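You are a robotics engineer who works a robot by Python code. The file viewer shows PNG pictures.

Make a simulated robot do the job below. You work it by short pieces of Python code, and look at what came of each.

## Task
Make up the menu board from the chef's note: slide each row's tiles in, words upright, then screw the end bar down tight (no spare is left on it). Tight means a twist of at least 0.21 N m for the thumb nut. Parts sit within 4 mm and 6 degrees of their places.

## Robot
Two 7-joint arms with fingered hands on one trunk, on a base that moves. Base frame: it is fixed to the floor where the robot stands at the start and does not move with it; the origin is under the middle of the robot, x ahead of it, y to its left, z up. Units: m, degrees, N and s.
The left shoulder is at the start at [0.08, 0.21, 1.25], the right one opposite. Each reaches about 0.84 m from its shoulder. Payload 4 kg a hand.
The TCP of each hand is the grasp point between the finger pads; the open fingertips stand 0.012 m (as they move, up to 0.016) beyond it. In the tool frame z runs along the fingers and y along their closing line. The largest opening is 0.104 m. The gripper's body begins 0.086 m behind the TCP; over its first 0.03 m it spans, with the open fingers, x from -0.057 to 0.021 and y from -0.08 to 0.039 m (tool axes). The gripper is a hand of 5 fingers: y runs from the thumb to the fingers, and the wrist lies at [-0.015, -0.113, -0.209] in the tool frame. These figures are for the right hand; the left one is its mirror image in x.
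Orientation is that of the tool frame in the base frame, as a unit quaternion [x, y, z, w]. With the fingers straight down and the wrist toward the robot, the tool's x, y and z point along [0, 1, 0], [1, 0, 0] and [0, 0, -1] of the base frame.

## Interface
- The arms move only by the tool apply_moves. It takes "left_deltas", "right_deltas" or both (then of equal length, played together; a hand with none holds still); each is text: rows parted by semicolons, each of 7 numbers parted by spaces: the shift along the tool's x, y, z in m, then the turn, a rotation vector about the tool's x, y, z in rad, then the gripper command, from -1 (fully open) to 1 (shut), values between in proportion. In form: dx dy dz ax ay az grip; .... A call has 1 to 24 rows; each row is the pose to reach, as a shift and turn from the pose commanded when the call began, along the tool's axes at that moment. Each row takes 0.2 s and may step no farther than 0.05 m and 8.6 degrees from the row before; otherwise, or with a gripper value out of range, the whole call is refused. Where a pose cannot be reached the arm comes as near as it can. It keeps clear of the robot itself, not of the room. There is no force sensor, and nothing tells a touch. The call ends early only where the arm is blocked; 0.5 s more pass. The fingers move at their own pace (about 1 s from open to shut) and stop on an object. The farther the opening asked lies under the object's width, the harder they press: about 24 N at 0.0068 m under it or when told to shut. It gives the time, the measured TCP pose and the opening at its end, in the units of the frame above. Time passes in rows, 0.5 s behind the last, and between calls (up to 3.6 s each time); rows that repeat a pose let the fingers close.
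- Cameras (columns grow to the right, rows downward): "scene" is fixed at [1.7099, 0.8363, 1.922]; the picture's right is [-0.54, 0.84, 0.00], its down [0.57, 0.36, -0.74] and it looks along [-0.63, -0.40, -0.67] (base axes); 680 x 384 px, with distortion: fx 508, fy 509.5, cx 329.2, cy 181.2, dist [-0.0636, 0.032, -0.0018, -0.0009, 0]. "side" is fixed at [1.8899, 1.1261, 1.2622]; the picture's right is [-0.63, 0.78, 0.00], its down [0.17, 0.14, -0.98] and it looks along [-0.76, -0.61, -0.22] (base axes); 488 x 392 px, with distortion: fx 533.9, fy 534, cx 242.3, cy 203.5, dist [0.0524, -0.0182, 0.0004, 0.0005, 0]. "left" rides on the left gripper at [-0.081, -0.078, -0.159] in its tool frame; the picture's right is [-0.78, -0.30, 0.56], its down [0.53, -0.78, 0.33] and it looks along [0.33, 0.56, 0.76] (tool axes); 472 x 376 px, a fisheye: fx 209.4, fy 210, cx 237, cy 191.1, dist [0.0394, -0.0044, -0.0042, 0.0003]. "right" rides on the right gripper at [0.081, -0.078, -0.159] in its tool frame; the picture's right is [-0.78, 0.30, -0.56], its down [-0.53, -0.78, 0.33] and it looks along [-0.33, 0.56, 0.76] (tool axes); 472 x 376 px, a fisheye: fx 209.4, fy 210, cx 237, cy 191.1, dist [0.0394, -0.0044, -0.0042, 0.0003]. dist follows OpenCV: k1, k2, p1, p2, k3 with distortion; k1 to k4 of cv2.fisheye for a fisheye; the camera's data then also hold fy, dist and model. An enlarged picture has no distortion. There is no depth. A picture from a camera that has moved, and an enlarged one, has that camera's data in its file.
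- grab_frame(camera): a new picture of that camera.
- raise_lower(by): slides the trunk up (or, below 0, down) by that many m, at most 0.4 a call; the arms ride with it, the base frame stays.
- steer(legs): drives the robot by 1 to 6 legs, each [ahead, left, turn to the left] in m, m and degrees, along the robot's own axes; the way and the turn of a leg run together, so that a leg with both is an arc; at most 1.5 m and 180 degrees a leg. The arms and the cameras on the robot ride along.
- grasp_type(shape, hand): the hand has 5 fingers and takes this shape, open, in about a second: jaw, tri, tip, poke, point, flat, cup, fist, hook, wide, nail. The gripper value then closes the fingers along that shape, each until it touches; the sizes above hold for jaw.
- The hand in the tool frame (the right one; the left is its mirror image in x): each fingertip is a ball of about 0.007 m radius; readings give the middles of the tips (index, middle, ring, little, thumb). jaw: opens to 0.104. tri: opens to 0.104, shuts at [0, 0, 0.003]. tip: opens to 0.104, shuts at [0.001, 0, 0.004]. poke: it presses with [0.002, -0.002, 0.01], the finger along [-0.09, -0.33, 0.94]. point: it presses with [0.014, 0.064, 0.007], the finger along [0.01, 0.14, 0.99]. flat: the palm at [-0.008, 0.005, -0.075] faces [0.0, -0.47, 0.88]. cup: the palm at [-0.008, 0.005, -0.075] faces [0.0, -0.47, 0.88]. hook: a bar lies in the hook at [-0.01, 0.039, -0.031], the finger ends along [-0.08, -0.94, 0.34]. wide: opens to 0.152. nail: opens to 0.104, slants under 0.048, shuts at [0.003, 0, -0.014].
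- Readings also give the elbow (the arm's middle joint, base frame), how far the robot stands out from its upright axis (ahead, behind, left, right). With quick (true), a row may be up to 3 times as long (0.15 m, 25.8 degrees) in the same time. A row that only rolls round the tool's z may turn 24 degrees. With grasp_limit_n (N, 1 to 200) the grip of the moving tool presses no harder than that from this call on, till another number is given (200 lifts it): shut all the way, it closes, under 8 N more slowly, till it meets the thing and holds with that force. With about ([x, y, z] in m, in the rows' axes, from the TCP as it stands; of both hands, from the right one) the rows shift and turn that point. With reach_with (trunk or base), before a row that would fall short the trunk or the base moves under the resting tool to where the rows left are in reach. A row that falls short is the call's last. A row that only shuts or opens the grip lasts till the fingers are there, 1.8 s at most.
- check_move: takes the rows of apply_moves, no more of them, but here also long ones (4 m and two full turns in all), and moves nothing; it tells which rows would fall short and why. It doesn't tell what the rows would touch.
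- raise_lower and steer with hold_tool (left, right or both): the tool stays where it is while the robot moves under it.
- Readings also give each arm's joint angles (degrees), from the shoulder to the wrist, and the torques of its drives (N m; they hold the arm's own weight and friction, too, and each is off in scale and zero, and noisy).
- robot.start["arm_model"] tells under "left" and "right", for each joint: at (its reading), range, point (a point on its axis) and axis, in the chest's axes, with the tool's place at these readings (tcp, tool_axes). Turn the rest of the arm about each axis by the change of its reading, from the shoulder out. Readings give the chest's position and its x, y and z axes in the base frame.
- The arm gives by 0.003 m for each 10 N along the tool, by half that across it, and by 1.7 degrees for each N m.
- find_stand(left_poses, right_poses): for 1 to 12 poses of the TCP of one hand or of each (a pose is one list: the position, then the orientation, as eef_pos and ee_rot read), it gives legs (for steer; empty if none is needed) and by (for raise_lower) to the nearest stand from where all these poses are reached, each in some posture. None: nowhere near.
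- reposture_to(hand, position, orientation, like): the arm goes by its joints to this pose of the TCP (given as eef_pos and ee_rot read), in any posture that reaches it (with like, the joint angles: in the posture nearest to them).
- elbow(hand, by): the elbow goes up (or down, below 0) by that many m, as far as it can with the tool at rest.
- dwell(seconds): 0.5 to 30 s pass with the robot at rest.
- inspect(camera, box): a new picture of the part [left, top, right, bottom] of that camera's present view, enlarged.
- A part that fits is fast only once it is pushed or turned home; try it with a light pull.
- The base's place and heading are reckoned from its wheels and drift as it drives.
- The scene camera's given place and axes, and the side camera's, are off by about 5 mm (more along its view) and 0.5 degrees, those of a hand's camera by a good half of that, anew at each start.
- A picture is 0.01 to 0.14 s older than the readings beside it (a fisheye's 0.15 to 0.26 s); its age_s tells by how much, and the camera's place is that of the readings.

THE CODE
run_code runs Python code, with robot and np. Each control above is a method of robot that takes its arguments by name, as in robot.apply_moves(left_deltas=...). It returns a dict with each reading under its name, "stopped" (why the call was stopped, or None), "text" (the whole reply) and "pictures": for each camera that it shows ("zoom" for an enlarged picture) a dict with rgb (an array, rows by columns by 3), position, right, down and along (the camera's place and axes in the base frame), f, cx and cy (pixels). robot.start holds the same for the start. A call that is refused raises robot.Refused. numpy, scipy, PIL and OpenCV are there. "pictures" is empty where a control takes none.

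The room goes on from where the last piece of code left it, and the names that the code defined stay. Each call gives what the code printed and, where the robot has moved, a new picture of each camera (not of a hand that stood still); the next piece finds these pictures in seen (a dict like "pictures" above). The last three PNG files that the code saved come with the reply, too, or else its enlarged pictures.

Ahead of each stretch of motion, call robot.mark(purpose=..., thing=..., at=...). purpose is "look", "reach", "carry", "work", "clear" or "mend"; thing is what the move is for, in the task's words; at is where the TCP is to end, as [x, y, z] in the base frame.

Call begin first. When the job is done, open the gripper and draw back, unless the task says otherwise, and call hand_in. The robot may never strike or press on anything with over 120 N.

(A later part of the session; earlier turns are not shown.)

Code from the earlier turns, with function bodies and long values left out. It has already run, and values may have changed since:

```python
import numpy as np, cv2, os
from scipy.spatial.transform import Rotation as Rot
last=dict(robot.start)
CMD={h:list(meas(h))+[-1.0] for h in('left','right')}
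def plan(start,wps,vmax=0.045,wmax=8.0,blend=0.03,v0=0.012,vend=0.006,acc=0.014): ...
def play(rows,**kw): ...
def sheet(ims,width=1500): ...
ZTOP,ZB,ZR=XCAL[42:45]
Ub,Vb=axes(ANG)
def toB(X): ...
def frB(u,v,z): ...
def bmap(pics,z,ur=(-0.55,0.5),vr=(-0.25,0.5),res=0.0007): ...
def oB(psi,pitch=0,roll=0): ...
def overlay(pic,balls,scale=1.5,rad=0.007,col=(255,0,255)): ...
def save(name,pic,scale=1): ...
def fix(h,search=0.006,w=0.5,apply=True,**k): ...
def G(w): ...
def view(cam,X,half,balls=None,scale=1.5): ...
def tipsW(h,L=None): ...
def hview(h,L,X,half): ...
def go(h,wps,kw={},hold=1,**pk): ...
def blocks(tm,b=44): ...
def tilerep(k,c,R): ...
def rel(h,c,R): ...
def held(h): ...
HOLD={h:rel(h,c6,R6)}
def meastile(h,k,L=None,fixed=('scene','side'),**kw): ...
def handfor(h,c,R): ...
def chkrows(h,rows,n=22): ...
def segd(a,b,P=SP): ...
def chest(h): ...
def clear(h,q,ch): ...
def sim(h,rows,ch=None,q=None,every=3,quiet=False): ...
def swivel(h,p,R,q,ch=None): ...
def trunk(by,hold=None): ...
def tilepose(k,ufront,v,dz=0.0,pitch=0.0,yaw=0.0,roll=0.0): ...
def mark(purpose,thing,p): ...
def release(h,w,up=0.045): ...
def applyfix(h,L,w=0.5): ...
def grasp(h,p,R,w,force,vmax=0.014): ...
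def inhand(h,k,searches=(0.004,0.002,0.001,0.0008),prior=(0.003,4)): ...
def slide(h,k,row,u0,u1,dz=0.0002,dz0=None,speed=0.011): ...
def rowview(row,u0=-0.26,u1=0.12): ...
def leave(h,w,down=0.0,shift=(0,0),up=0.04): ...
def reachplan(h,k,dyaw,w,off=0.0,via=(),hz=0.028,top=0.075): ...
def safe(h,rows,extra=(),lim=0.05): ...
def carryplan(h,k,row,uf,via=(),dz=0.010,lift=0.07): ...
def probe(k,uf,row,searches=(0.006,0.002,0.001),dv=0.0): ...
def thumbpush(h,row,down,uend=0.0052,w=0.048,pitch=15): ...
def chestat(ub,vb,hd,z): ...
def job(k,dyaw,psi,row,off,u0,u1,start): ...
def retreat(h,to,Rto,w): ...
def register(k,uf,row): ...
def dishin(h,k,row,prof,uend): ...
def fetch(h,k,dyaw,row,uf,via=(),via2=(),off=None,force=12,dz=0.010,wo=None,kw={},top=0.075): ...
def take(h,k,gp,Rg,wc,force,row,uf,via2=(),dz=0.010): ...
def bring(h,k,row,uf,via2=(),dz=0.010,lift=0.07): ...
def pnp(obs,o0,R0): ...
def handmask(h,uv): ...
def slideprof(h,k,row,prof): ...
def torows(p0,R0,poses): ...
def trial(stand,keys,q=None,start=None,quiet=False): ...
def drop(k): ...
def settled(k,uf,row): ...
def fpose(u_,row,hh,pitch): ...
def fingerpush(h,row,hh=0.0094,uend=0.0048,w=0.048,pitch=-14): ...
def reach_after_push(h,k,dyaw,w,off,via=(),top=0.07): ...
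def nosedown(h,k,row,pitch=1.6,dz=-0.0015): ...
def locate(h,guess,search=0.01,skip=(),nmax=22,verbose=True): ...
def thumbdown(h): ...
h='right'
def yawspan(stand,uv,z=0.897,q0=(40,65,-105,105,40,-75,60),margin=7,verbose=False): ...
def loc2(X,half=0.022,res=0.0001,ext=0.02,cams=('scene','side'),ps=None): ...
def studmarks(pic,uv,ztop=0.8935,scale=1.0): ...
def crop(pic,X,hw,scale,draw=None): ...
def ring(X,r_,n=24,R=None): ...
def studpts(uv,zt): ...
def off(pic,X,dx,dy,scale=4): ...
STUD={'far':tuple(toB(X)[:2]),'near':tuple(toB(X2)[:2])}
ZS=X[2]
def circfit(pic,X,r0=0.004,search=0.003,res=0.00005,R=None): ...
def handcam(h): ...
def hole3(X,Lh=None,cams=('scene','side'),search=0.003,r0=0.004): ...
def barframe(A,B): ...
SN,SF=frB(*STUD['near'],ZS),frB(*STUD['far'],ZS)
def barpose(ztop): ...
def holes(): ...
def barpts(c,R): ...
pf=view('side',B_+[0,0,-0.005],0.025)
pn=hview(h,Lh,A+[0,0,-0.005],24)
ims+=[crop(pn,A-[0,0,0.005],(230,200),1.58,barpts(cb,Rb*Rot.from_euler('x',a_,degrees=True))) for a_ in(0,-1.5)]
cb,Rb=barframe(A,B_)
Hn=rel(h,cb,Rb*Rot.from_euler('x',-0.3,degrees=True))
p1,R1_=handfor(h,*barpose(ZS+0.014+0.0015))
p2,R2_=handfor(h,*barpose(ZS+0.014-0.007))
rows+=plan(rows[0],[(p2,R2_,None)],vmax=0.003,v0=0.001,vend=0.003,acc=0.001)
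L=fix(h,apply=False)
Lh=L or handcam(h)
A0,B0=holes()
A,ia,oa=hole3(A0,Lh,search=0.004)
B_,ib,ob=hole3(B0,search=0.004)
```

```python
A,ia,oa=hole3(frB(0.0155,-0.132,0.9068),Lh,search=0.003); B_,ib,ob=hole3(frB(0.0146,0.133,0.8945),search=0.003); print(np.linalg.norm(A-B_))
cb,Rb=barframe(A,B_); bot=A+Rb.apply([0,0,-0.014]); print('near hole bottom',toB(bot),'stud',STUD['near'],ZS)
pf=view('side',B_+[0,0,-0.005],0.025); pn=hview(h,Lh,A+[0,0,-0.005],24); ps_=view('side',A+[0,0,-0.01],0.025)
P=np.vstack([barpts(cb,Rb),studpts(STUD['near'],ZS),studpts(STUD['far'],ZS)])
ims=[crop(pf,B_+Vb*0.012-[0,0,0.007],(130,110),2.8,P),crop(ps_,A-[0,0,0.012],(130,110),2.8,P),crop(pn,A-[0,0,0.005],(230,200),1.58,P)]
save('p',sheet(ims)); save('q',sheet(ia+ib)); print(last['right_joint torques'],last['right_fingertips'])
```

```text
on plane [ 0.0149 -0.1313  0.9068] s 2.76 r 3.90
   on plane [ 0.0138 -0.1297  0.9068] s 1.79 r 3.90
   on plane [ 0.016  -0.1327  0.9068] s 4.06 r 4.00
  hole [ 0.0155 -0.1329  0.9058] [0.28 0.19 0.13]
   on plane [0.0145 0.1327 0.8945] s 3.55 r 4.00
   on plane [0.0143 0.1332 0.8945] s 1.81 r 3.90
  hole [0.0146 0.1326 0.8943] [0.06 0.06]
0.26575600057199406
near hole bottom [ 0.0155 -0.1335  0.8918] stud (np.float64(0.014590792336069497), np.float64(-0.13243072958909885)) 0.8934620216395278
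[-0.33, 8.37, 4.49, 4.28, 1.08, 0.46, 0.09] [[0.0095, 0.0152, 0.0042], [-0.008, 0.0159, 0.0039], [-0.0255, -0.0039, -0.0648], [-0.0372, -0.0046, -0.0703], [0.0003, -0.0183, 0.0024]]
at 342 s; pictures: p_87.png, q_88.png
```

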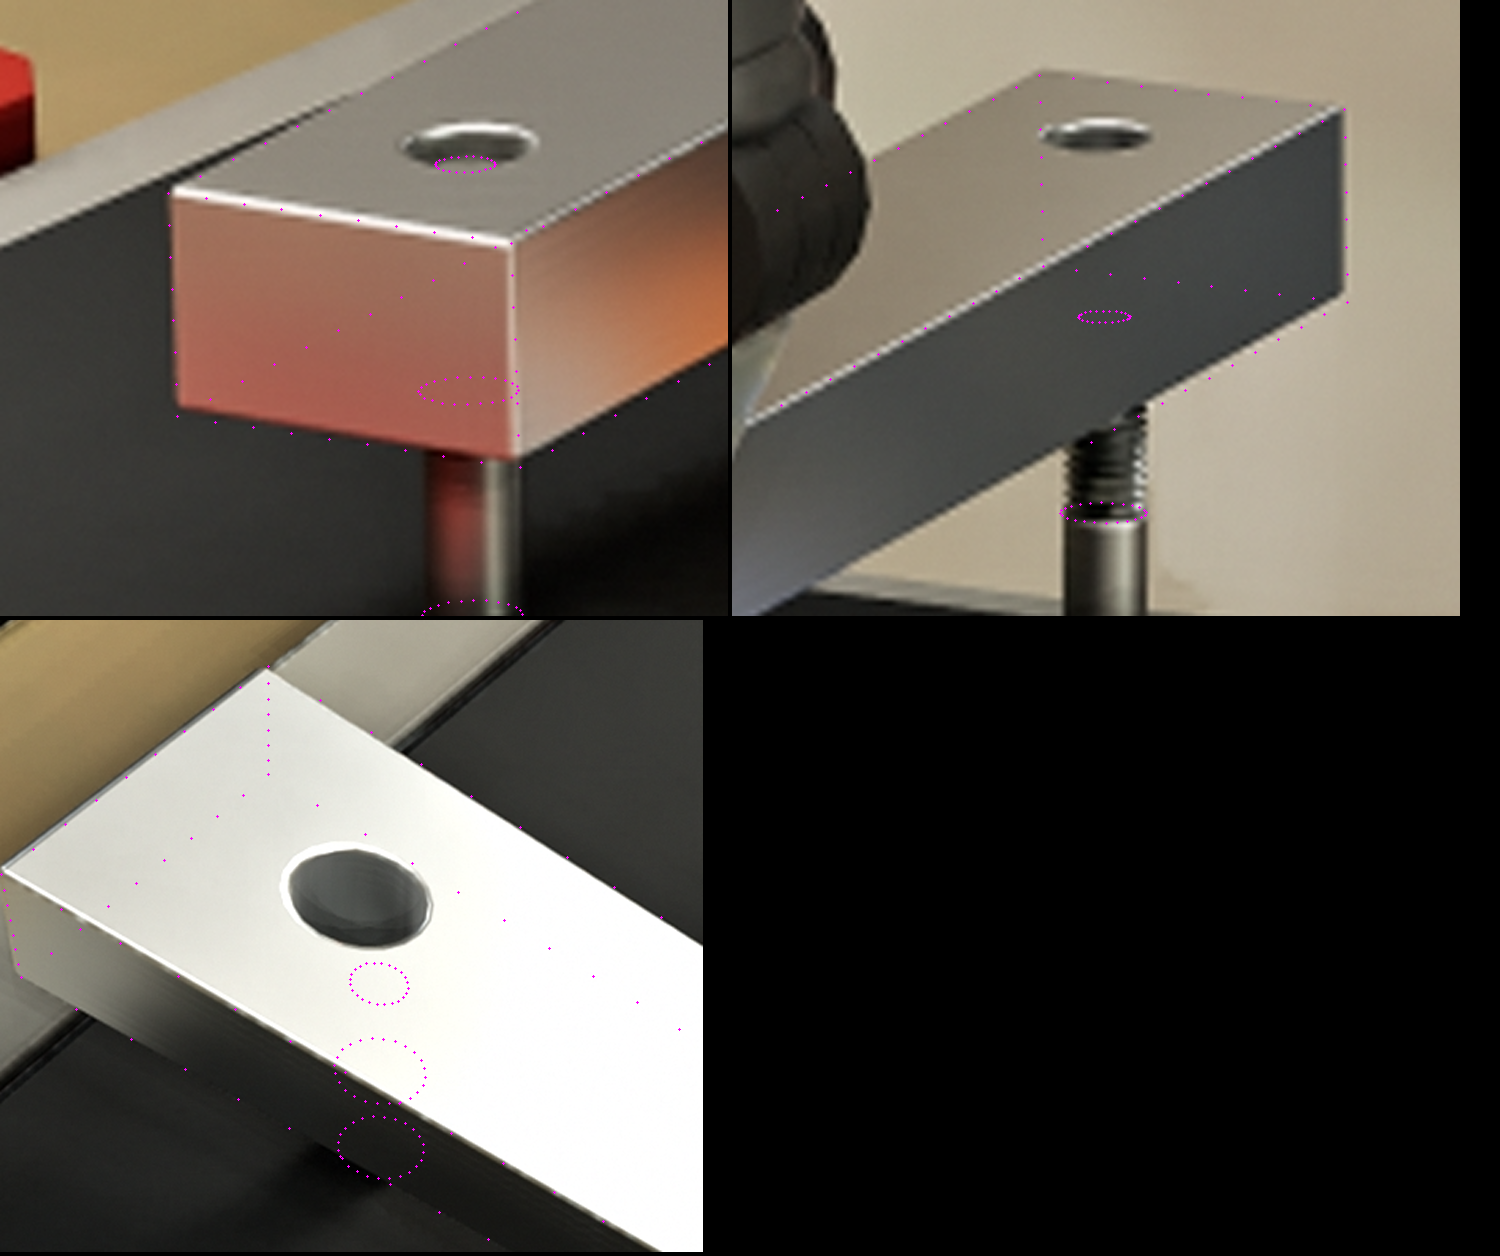

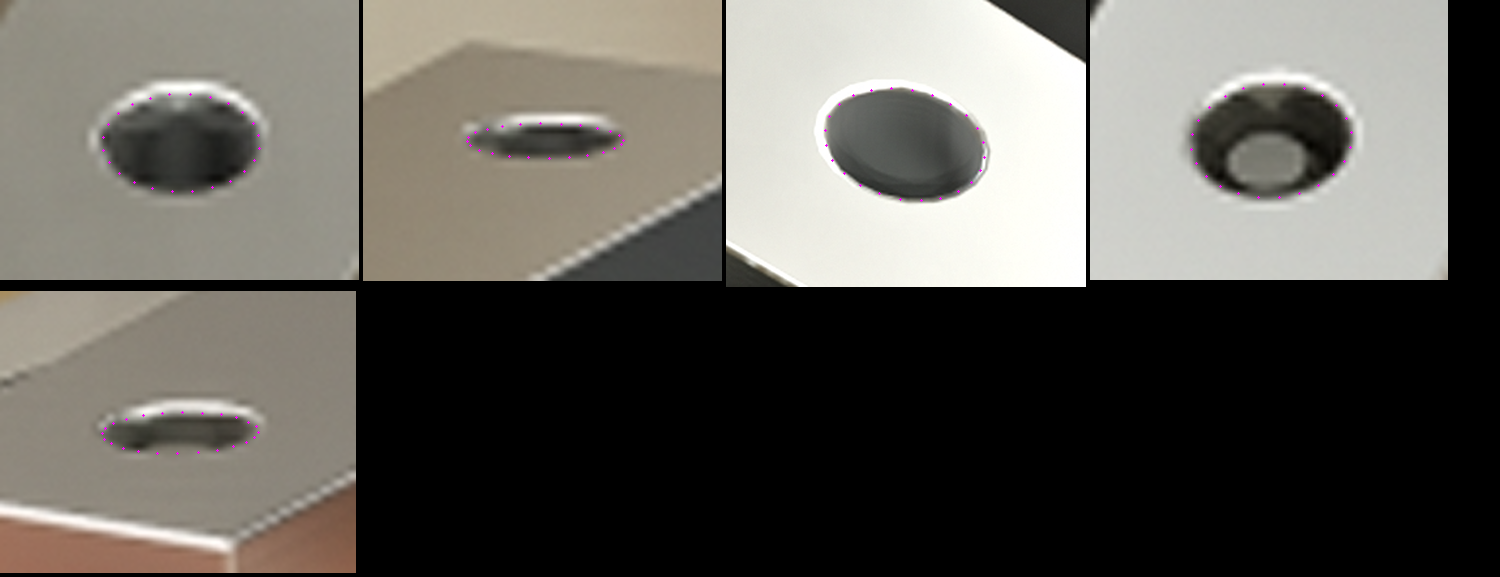

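```python
p,R,g=CMD[h]
mark('work','put the end bar over the studs',handfor(h,*barpose(ZB+0.0245))[0])
dR=Rot.from_rotvec(np.radians(-0.25)*np.array([0,0,1])); tilt=Rot.from_rotvec(np.radians(0.8)*Ub)
p1=p+Vb*0.0009-Ub*0.0005
r=play({h:[(p1,dR*R,g),(p1,tilt*dR*R,g)]}); L=fix(h,apply=False); Lh=L or handcam(h)
save('q',sheet([view('side',SN,0.03)['rgb'],view('side',SF,0.03)['rgb'],view('scene',SN,0.04)['rgb'],view('scene',SF,0.04)['rgb']]))
```

```text
right t 343.2 pos [0.7684 0.1751 0.9001] err mm [ 2.4 -5.  -2. ] rot err [-0.18 -0.1  -0.27] open 0.0175 q [60.5, 50.9, -84.9, 96.3, 86.4, -83.9, -68.3] 
right n 14 rms 0.11 worst HAKE_f 0.2 sd mm [0.29 0.25 0.42]
 TCP(B) [0.0142 0.0013 0.9026] minus cmd (u,v,z mm) [1.  0.4 0.5] rot [-0.21  0.    0.08]
at 343 s; pictures: scene, side, q_89.png
```

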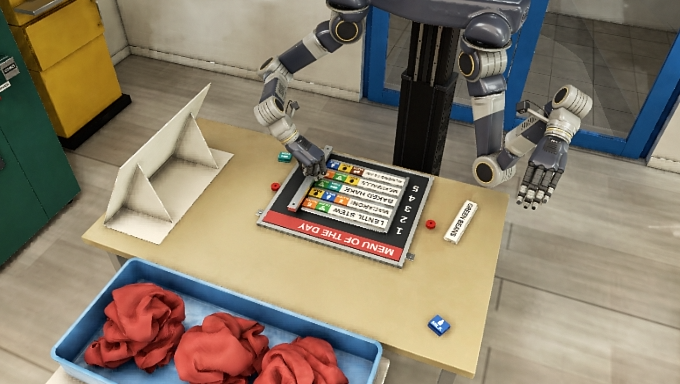

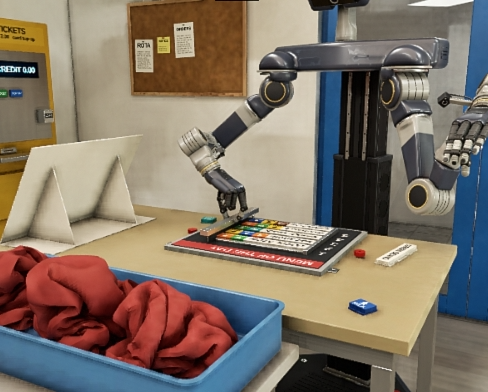

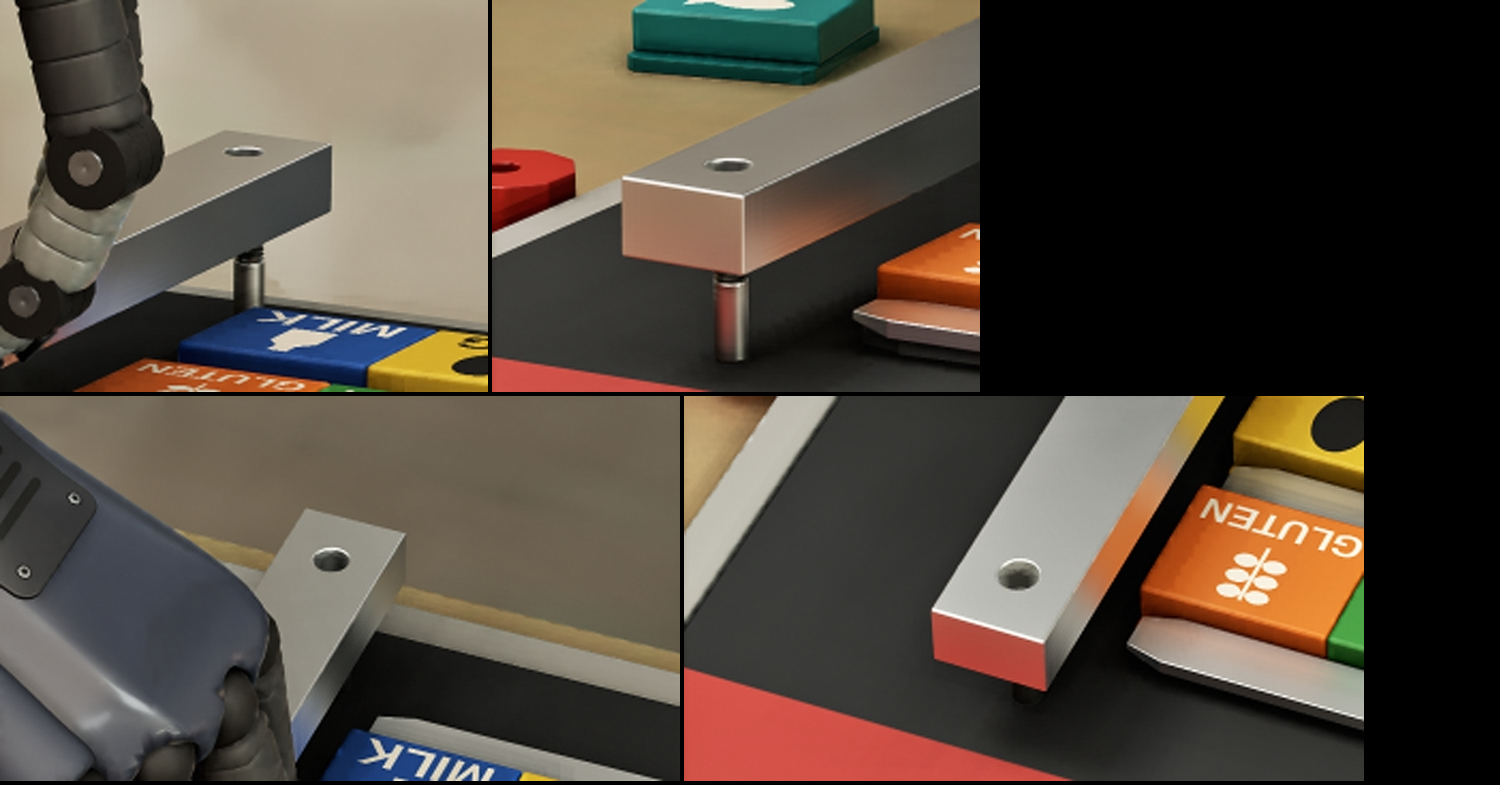

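```python
p,R,g=CMD[h]
r=go(h,[(p-[0,0,0.012]-Ub*0.0002,R,None)],hold=0,vmax=0.004,v0=0.002,vend=0.002,acc=0.002)
L=fix(h,apply=False)
save('q',sheet([view('side',SN,0.03)['rgb'],view('side',SF,0.03)['rgb'],view('side',CMD[h][0]-[0,0,0.01],0.04)['rgb'],view('scene',SN,0.04)['rgb'],view('scene',SF,0.04)['rgb']]))
```

```text
right t 344.4 pos [0.7684 0.1756 0.888 ] err mm [ 2.4 -4.7 -2.1] rot err [ 0.17 -0.18 -0.39] open 0.0174 q [60.7, 49.6, -85.9, 95.0, 85.3, -83.0, -69.7] 
right n 10 rms 0.13 worst CELc 0.27 sd mm [0.45 0.32 0.74]
 TCP(B) [0.0131 0.0015 0.891 ] minus cmd (u,v,z mm) [0.2 0.7 0.9] rot [ 0.05 -0.12  0.05]
at 344 s; pictures: scene, right, side, q_90.png
```

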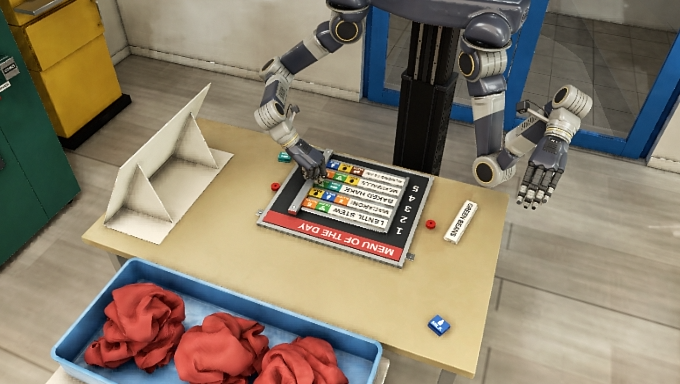

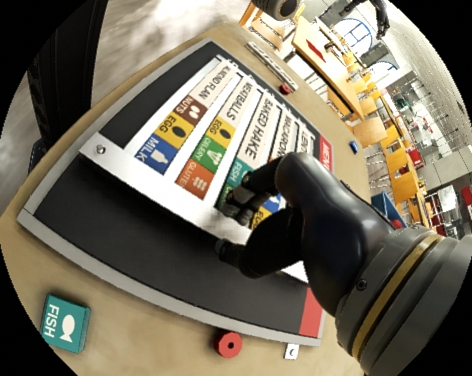

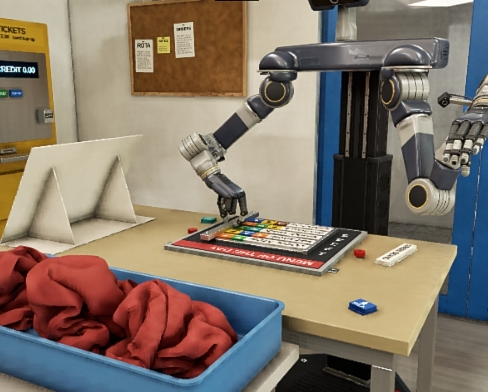

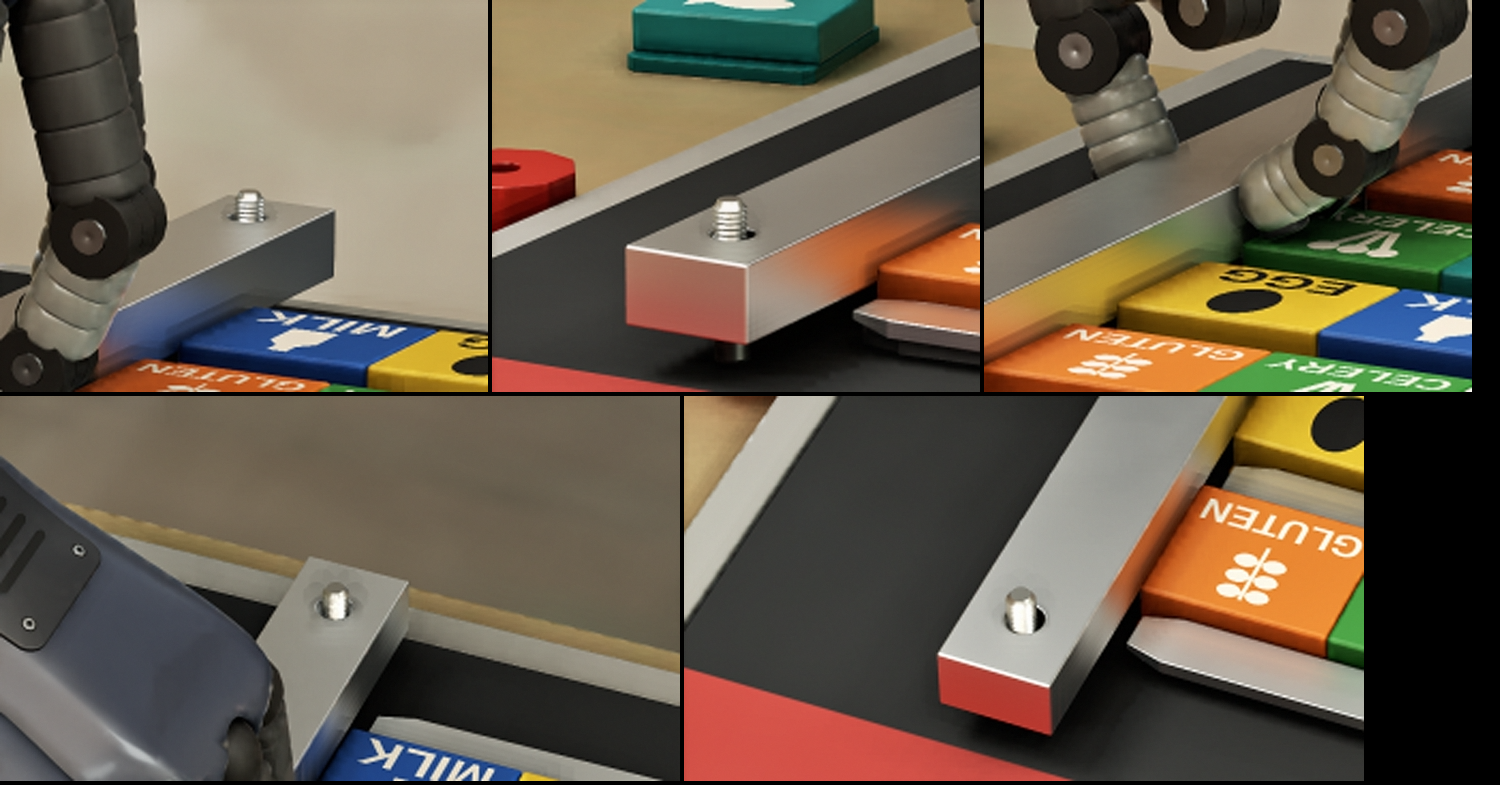

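```python
r=leave(h,0.038,up=0.035)
ZBAR=ZB+0.0138
A,ia,oa=hole3(frB(*STUD['near'],ZBAR),search=0.002,cams=('scene',)); B_,ib,ob=hole3(frB(*STUD['far'],ZBAR),search=0.002,cams=('scene',))
cb,Rb=barpose(ZBAR); P=barpts(cb,Rb)
pf=view('side',SF-[0,0,0.015],0.03); pn=view('side',SN-[0,0,0.015],0.03)
N1=frB(0.1132,0.0541,0.866)
save('q',sheet([crop(pf,SF-[0,0,0.017],(150,120),2.4,P),crop(pn,SN-[0,0,0.017],(150,120),2.4,P),view('scene',N1,0.035)['rgb'],view('side',N1,0.025)['rgb']]))
```

```text
right t 346.3 pos [0.7664 0.1773 0.9233] err mm [ 0.4 -3.  -1.8] rot err [-0.08  0.03 -0.27] open 0.039 q [59.6, 53.0, -82.7, 98.6, 88.3, -85.5, -65.3] 
   on plane [ 0.015  -0.1333  0.8792] s 1.45 r 3.90
   on plane [0.0147 0.1338 0.8792] s 2.68 r 4.00
at 346 s; pictures: scene, right, side, q_91.png
```

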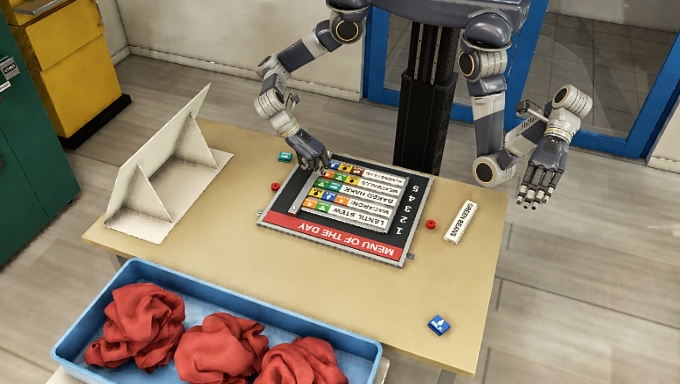

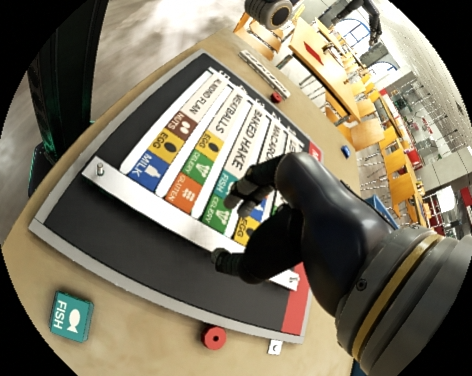

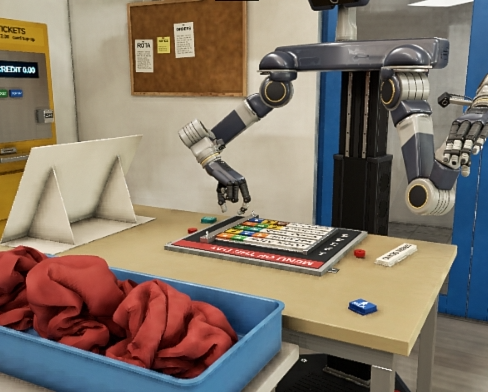

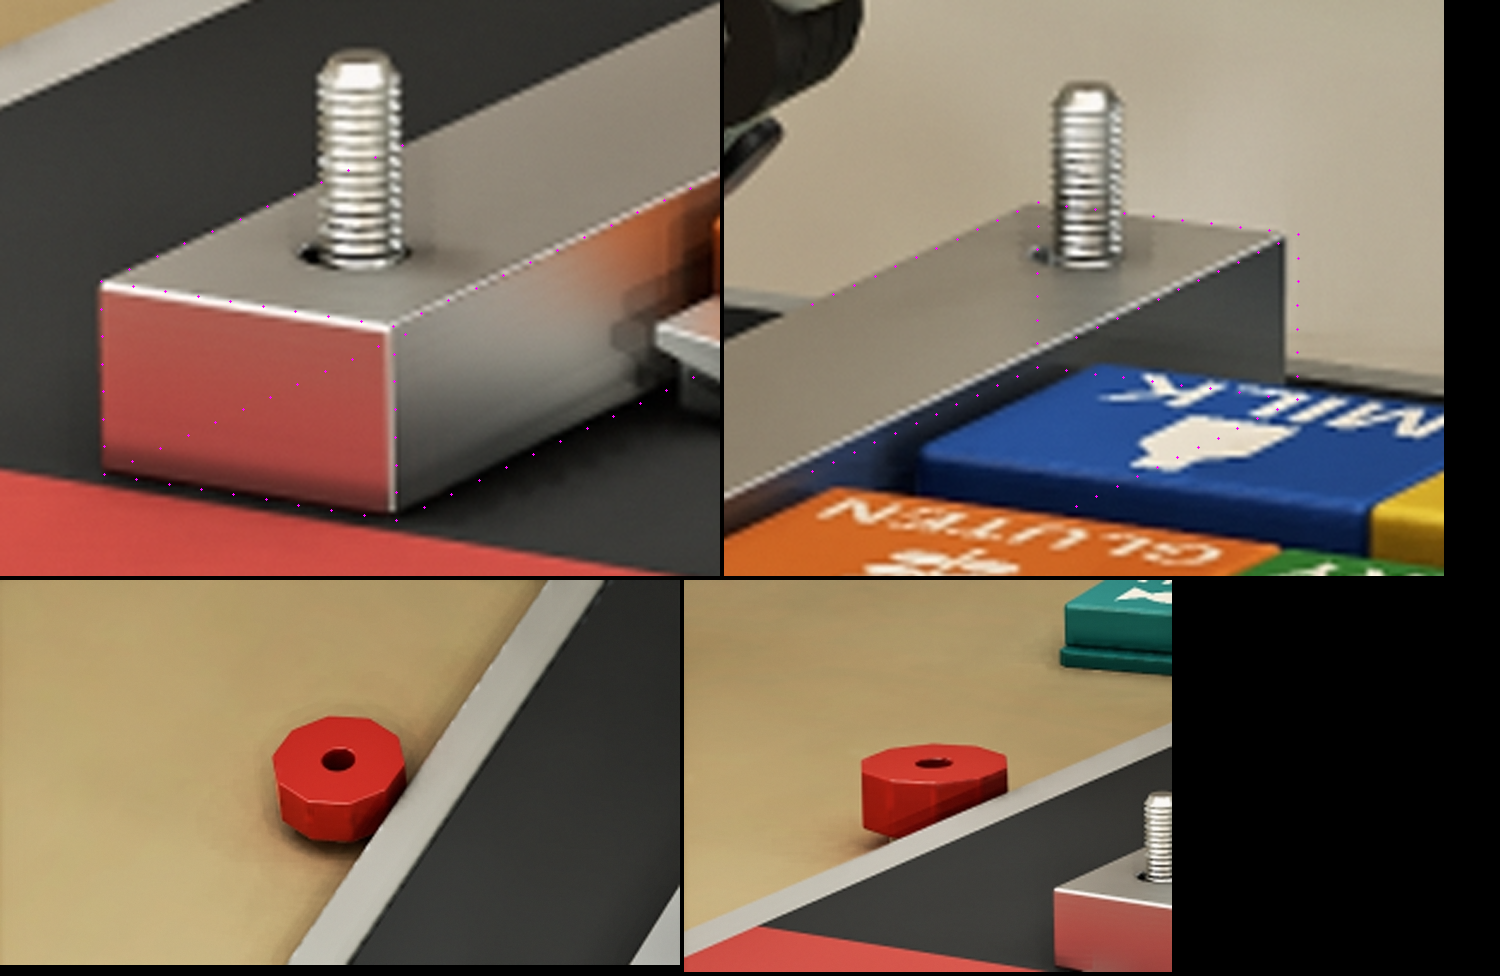

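```python
L=fix(h)
N1,i1,_=hole3(frB(0.1132,0.0541,0.868),L,search=0.003,r0=0.0034); N2,i2,_=hole3(frB(-0.3616,0.0334,0.868),search=0.003,r0=0.0034)
ps,ims=loc2(N1,ext=0.022); ps2,ims2=loc2(N2,ext=0.022)
pn=hview(h,L,N1,30)
save('p',sheet([ims[0],ims2[0],bmap([pn],N1[2],(toB(N1)[0]-0.022,toB(N1)[0]+0.022),(toB(N1)[1]-0.022,toB(N1)[1]+0.022),0.0001)]))
def nutpts(X,a0=0,R=None,rr=0.0138,hh=0.011,ht=0.0166):
    out=[]; R=R or Rot.identity()
    for i in range(10):
        for t in(0,0.33,0.66):
            e=[np.cos(np.radians(a0+36*j))*Ub+np.sin(np.radians(a0+36*j))*Vb for j in(i,i+1)]; q=rr*(e[0]*(1-t)+e[1]*t)
            out+=[X+R.apply(q),X+R.apply(q-[0,0,hh])]
    return np.vstack([out,X+R.apply(ring(np.array([0,0,-ht]),0.009))])
save('q',sheet([crop(ps2[1],N2-[0,0,0.008],(130,100),2.8,nutpts(N2)),crop(ps2[0],N2-[0,0,0.008],(130,100),2.8,nutpts(N2))]+i1+i2))
```

```text
right n 15 rms 0.13 worst NUTS 0.22 sd mm [0.35 0.2  0.42]
 TCP(B) [0.0128 0.0005 0.9226] minus cmd (u,v,z mm) [-0.1 -0.3 -2.5] rot [ 0.22 -0.23  0.12]
   on plane [0.1129 0.054  0.868 ] s 2.43 r 3.40
   on plane [0.1117 0.0557 0.868 ] s 1.82 r 3.30
   on plane [0.1134 0.0528 0.868 ] s 3.69 r 3.50
  hole [0.1134 0.0533 0.8672] [0.03 0.05 0.08]
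   on plane [-0.3617  0.0338  0.868 ] s 2.41 r 3.40
   on plane [-0.3623  0.0356  0.868 ] s 1.86 r 3.30
  hole [-0.3616  0.0329  0.8671] [0.02 0.02]
at 346 s; pictures: p_92.png, q_93.png
```

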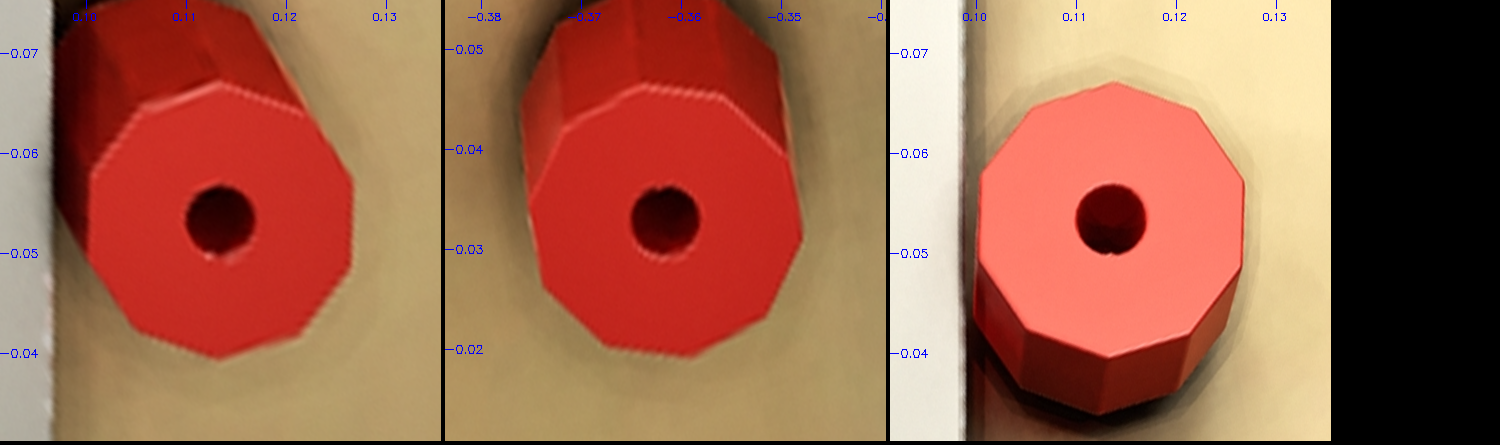

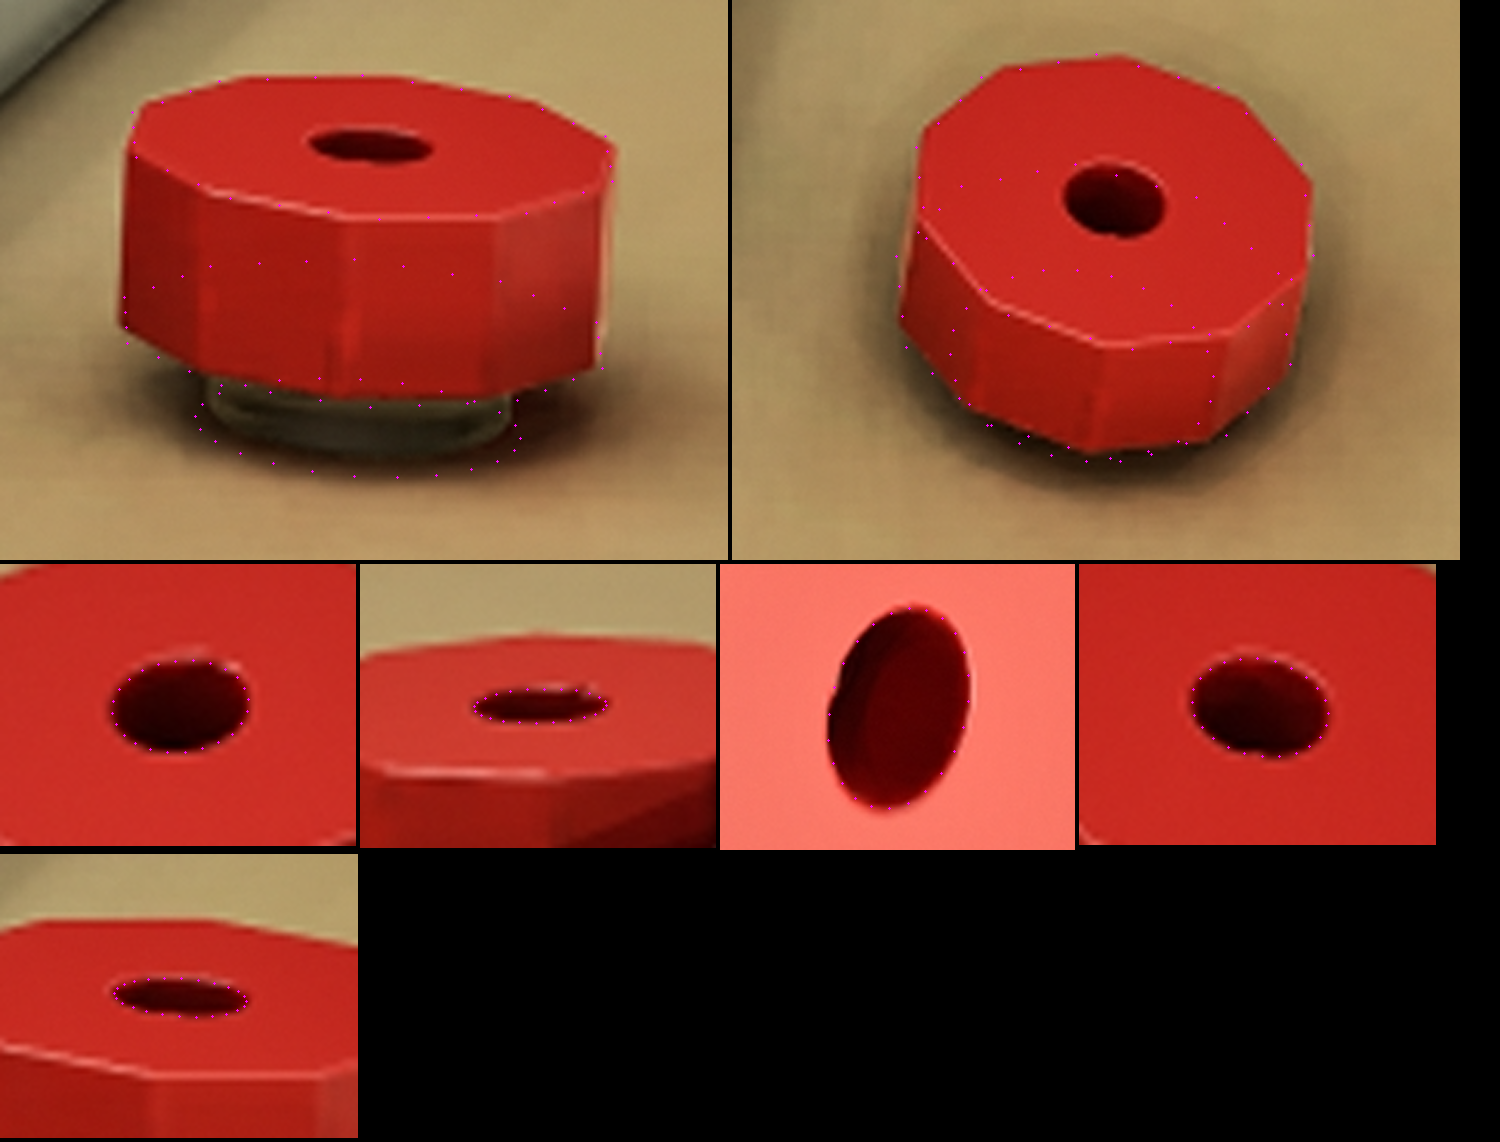

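```python
CUR='first thumb nut'; NH=0.0157
gp=N1+Ub*0.0007-[0,0,0.0014]; Rg=oB(-13)
wps=[(frB(0.03,0.01,0.935),oB(72),None),(gp+[0,0,0.06],Rg,G(0.038)),(gp+[0,0,0.028],Rg,None,0.02)]
rows=plan(CMD[h],wps,vmax=0.045,wmax=8.3,blend=0.03,v0=0.022,vend=0.003)
if safe(h,rows,[(gp,Rg,0)],lim=0.035):
    mark('reach',CUR,gp); r=play({h:rows+[rows[-1]]*3})
    L=fix(h)
    if L: save('p',sheet([overlay(hview(h,L,gp,45),tipsW(h)),overlay(view('side',gp+[0,0,0.015],0.05),tipsW(h))]))
```

```text
16 rows; every row is in reach ; clear 0.125 elbow min z 0.98 end [ 0.17 -0.34  0.98] [ 82.  29. -96. 110.  15. -71.  25.] True
right t 350.3 pos [0.837  0.0863 0.8943] err mm [ 0.5 -4.5  0.5] rot err [ 0.4  -0.09 -0.39] open 0.039 q [78.4, 31.2, -90.2, 112.8, 17.5, -75.5, 25.8] 
right n 6 rms 0.07 worst CELa 0.12 sd mm [0.54 0.66 0.66]
 TCP(B) [0.1134 0.0536 0.8974] minus cmd (u,v,z mm) [-0.7  0.3  3.6] rot [ 0.05  0.01 -0.11]
at 350 s; pictures: scene, right, side, p_94.png
```

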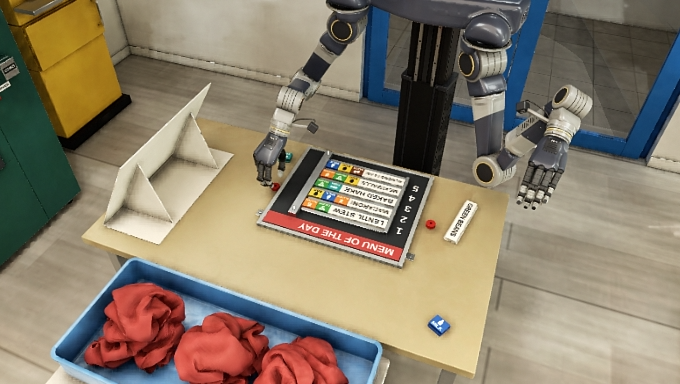

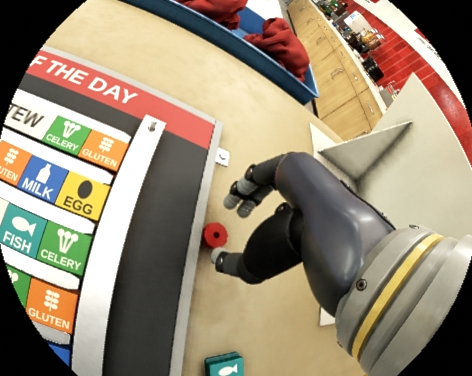

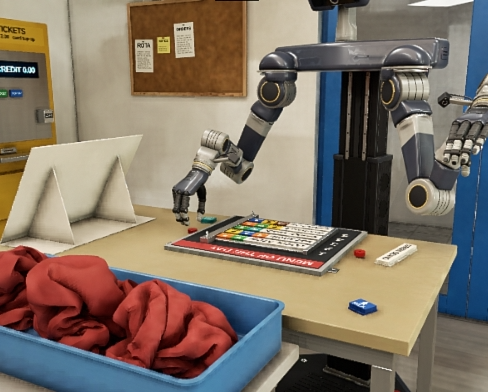

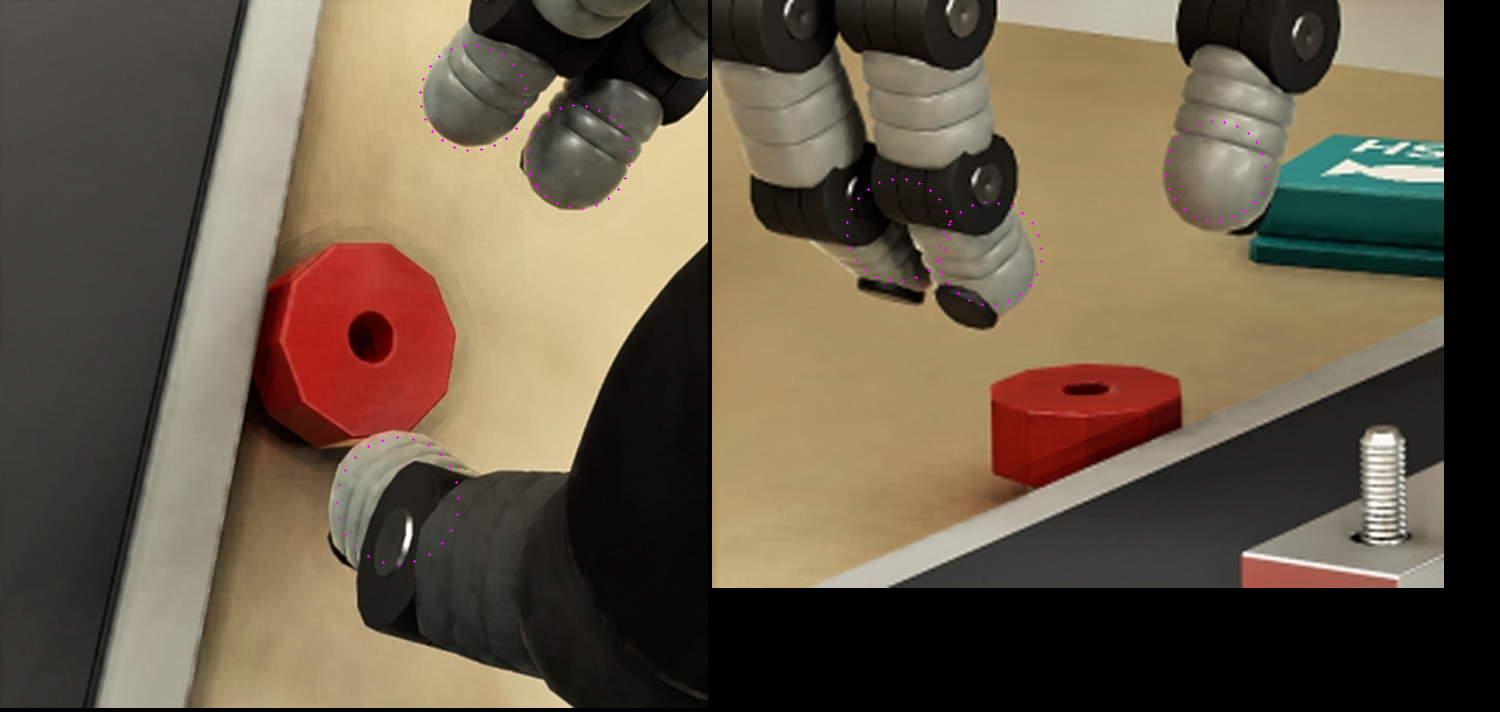

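```python
CMD[h][0]=CMD[h][0]-[0,0,0.0007]
r=grasp(h,gp,Rg,0.012,12)
L=fix(h,apply=False); Lh=L or handcam(h)
N,i1,_=hole3(N1,Lh,cams=('side',),search=0.003,r0=0.0034)
print('in hand (cmd)',CMD[h][1].inv().apply(N-CMD[h][0])*1000)
save('p',sheet([overlay(hview(h,Lh,gp,35),[]),overlay(view('side',gp+[0,0,0.005],0.04),tipsW(h)),view('scene',gp+[0,0,0.005],0.05)['rgb']]+i1))
```

```text
right t 352.6 pos [0.8376 0.0862 0.8629] err mm [ 1.1 -4.6 -2.9] rot err [ 0.4  -0.09 -0.39] open 0.0215 q [83.8, 28.4, -96.2, 109.3, 14.7, -69.7, 24.3] 
[[0.0101, 0.017, 0.0044], [-0.0081, 0.0159, 0.0031]] [-0.0006, -0.0197, 0.0028]
right n 5 rms 0.07 worst EGGa 0.08 sd mm [0.45 0.54 0.62]
 TCP(B) [0.1143 0.053  0.8654] minus cmd (u,v,z mm) [ 0.1 -0.3 -0.4] rot [ 0.04  0.01 -0.08]
   on plane [0.1163 0.0565 0.8672] s 1.44 r 3.30
   on plane [0.1146 0.0533 0.8672] s 1.97 r 3.60
  hole [0.1166 0.0544 0.866 ] [1.16 1.16]
in hand (cmd) [-2.1635  1.6484 -0.1906]
at 353 s; pictures: scene, right, side, p_95.png
```

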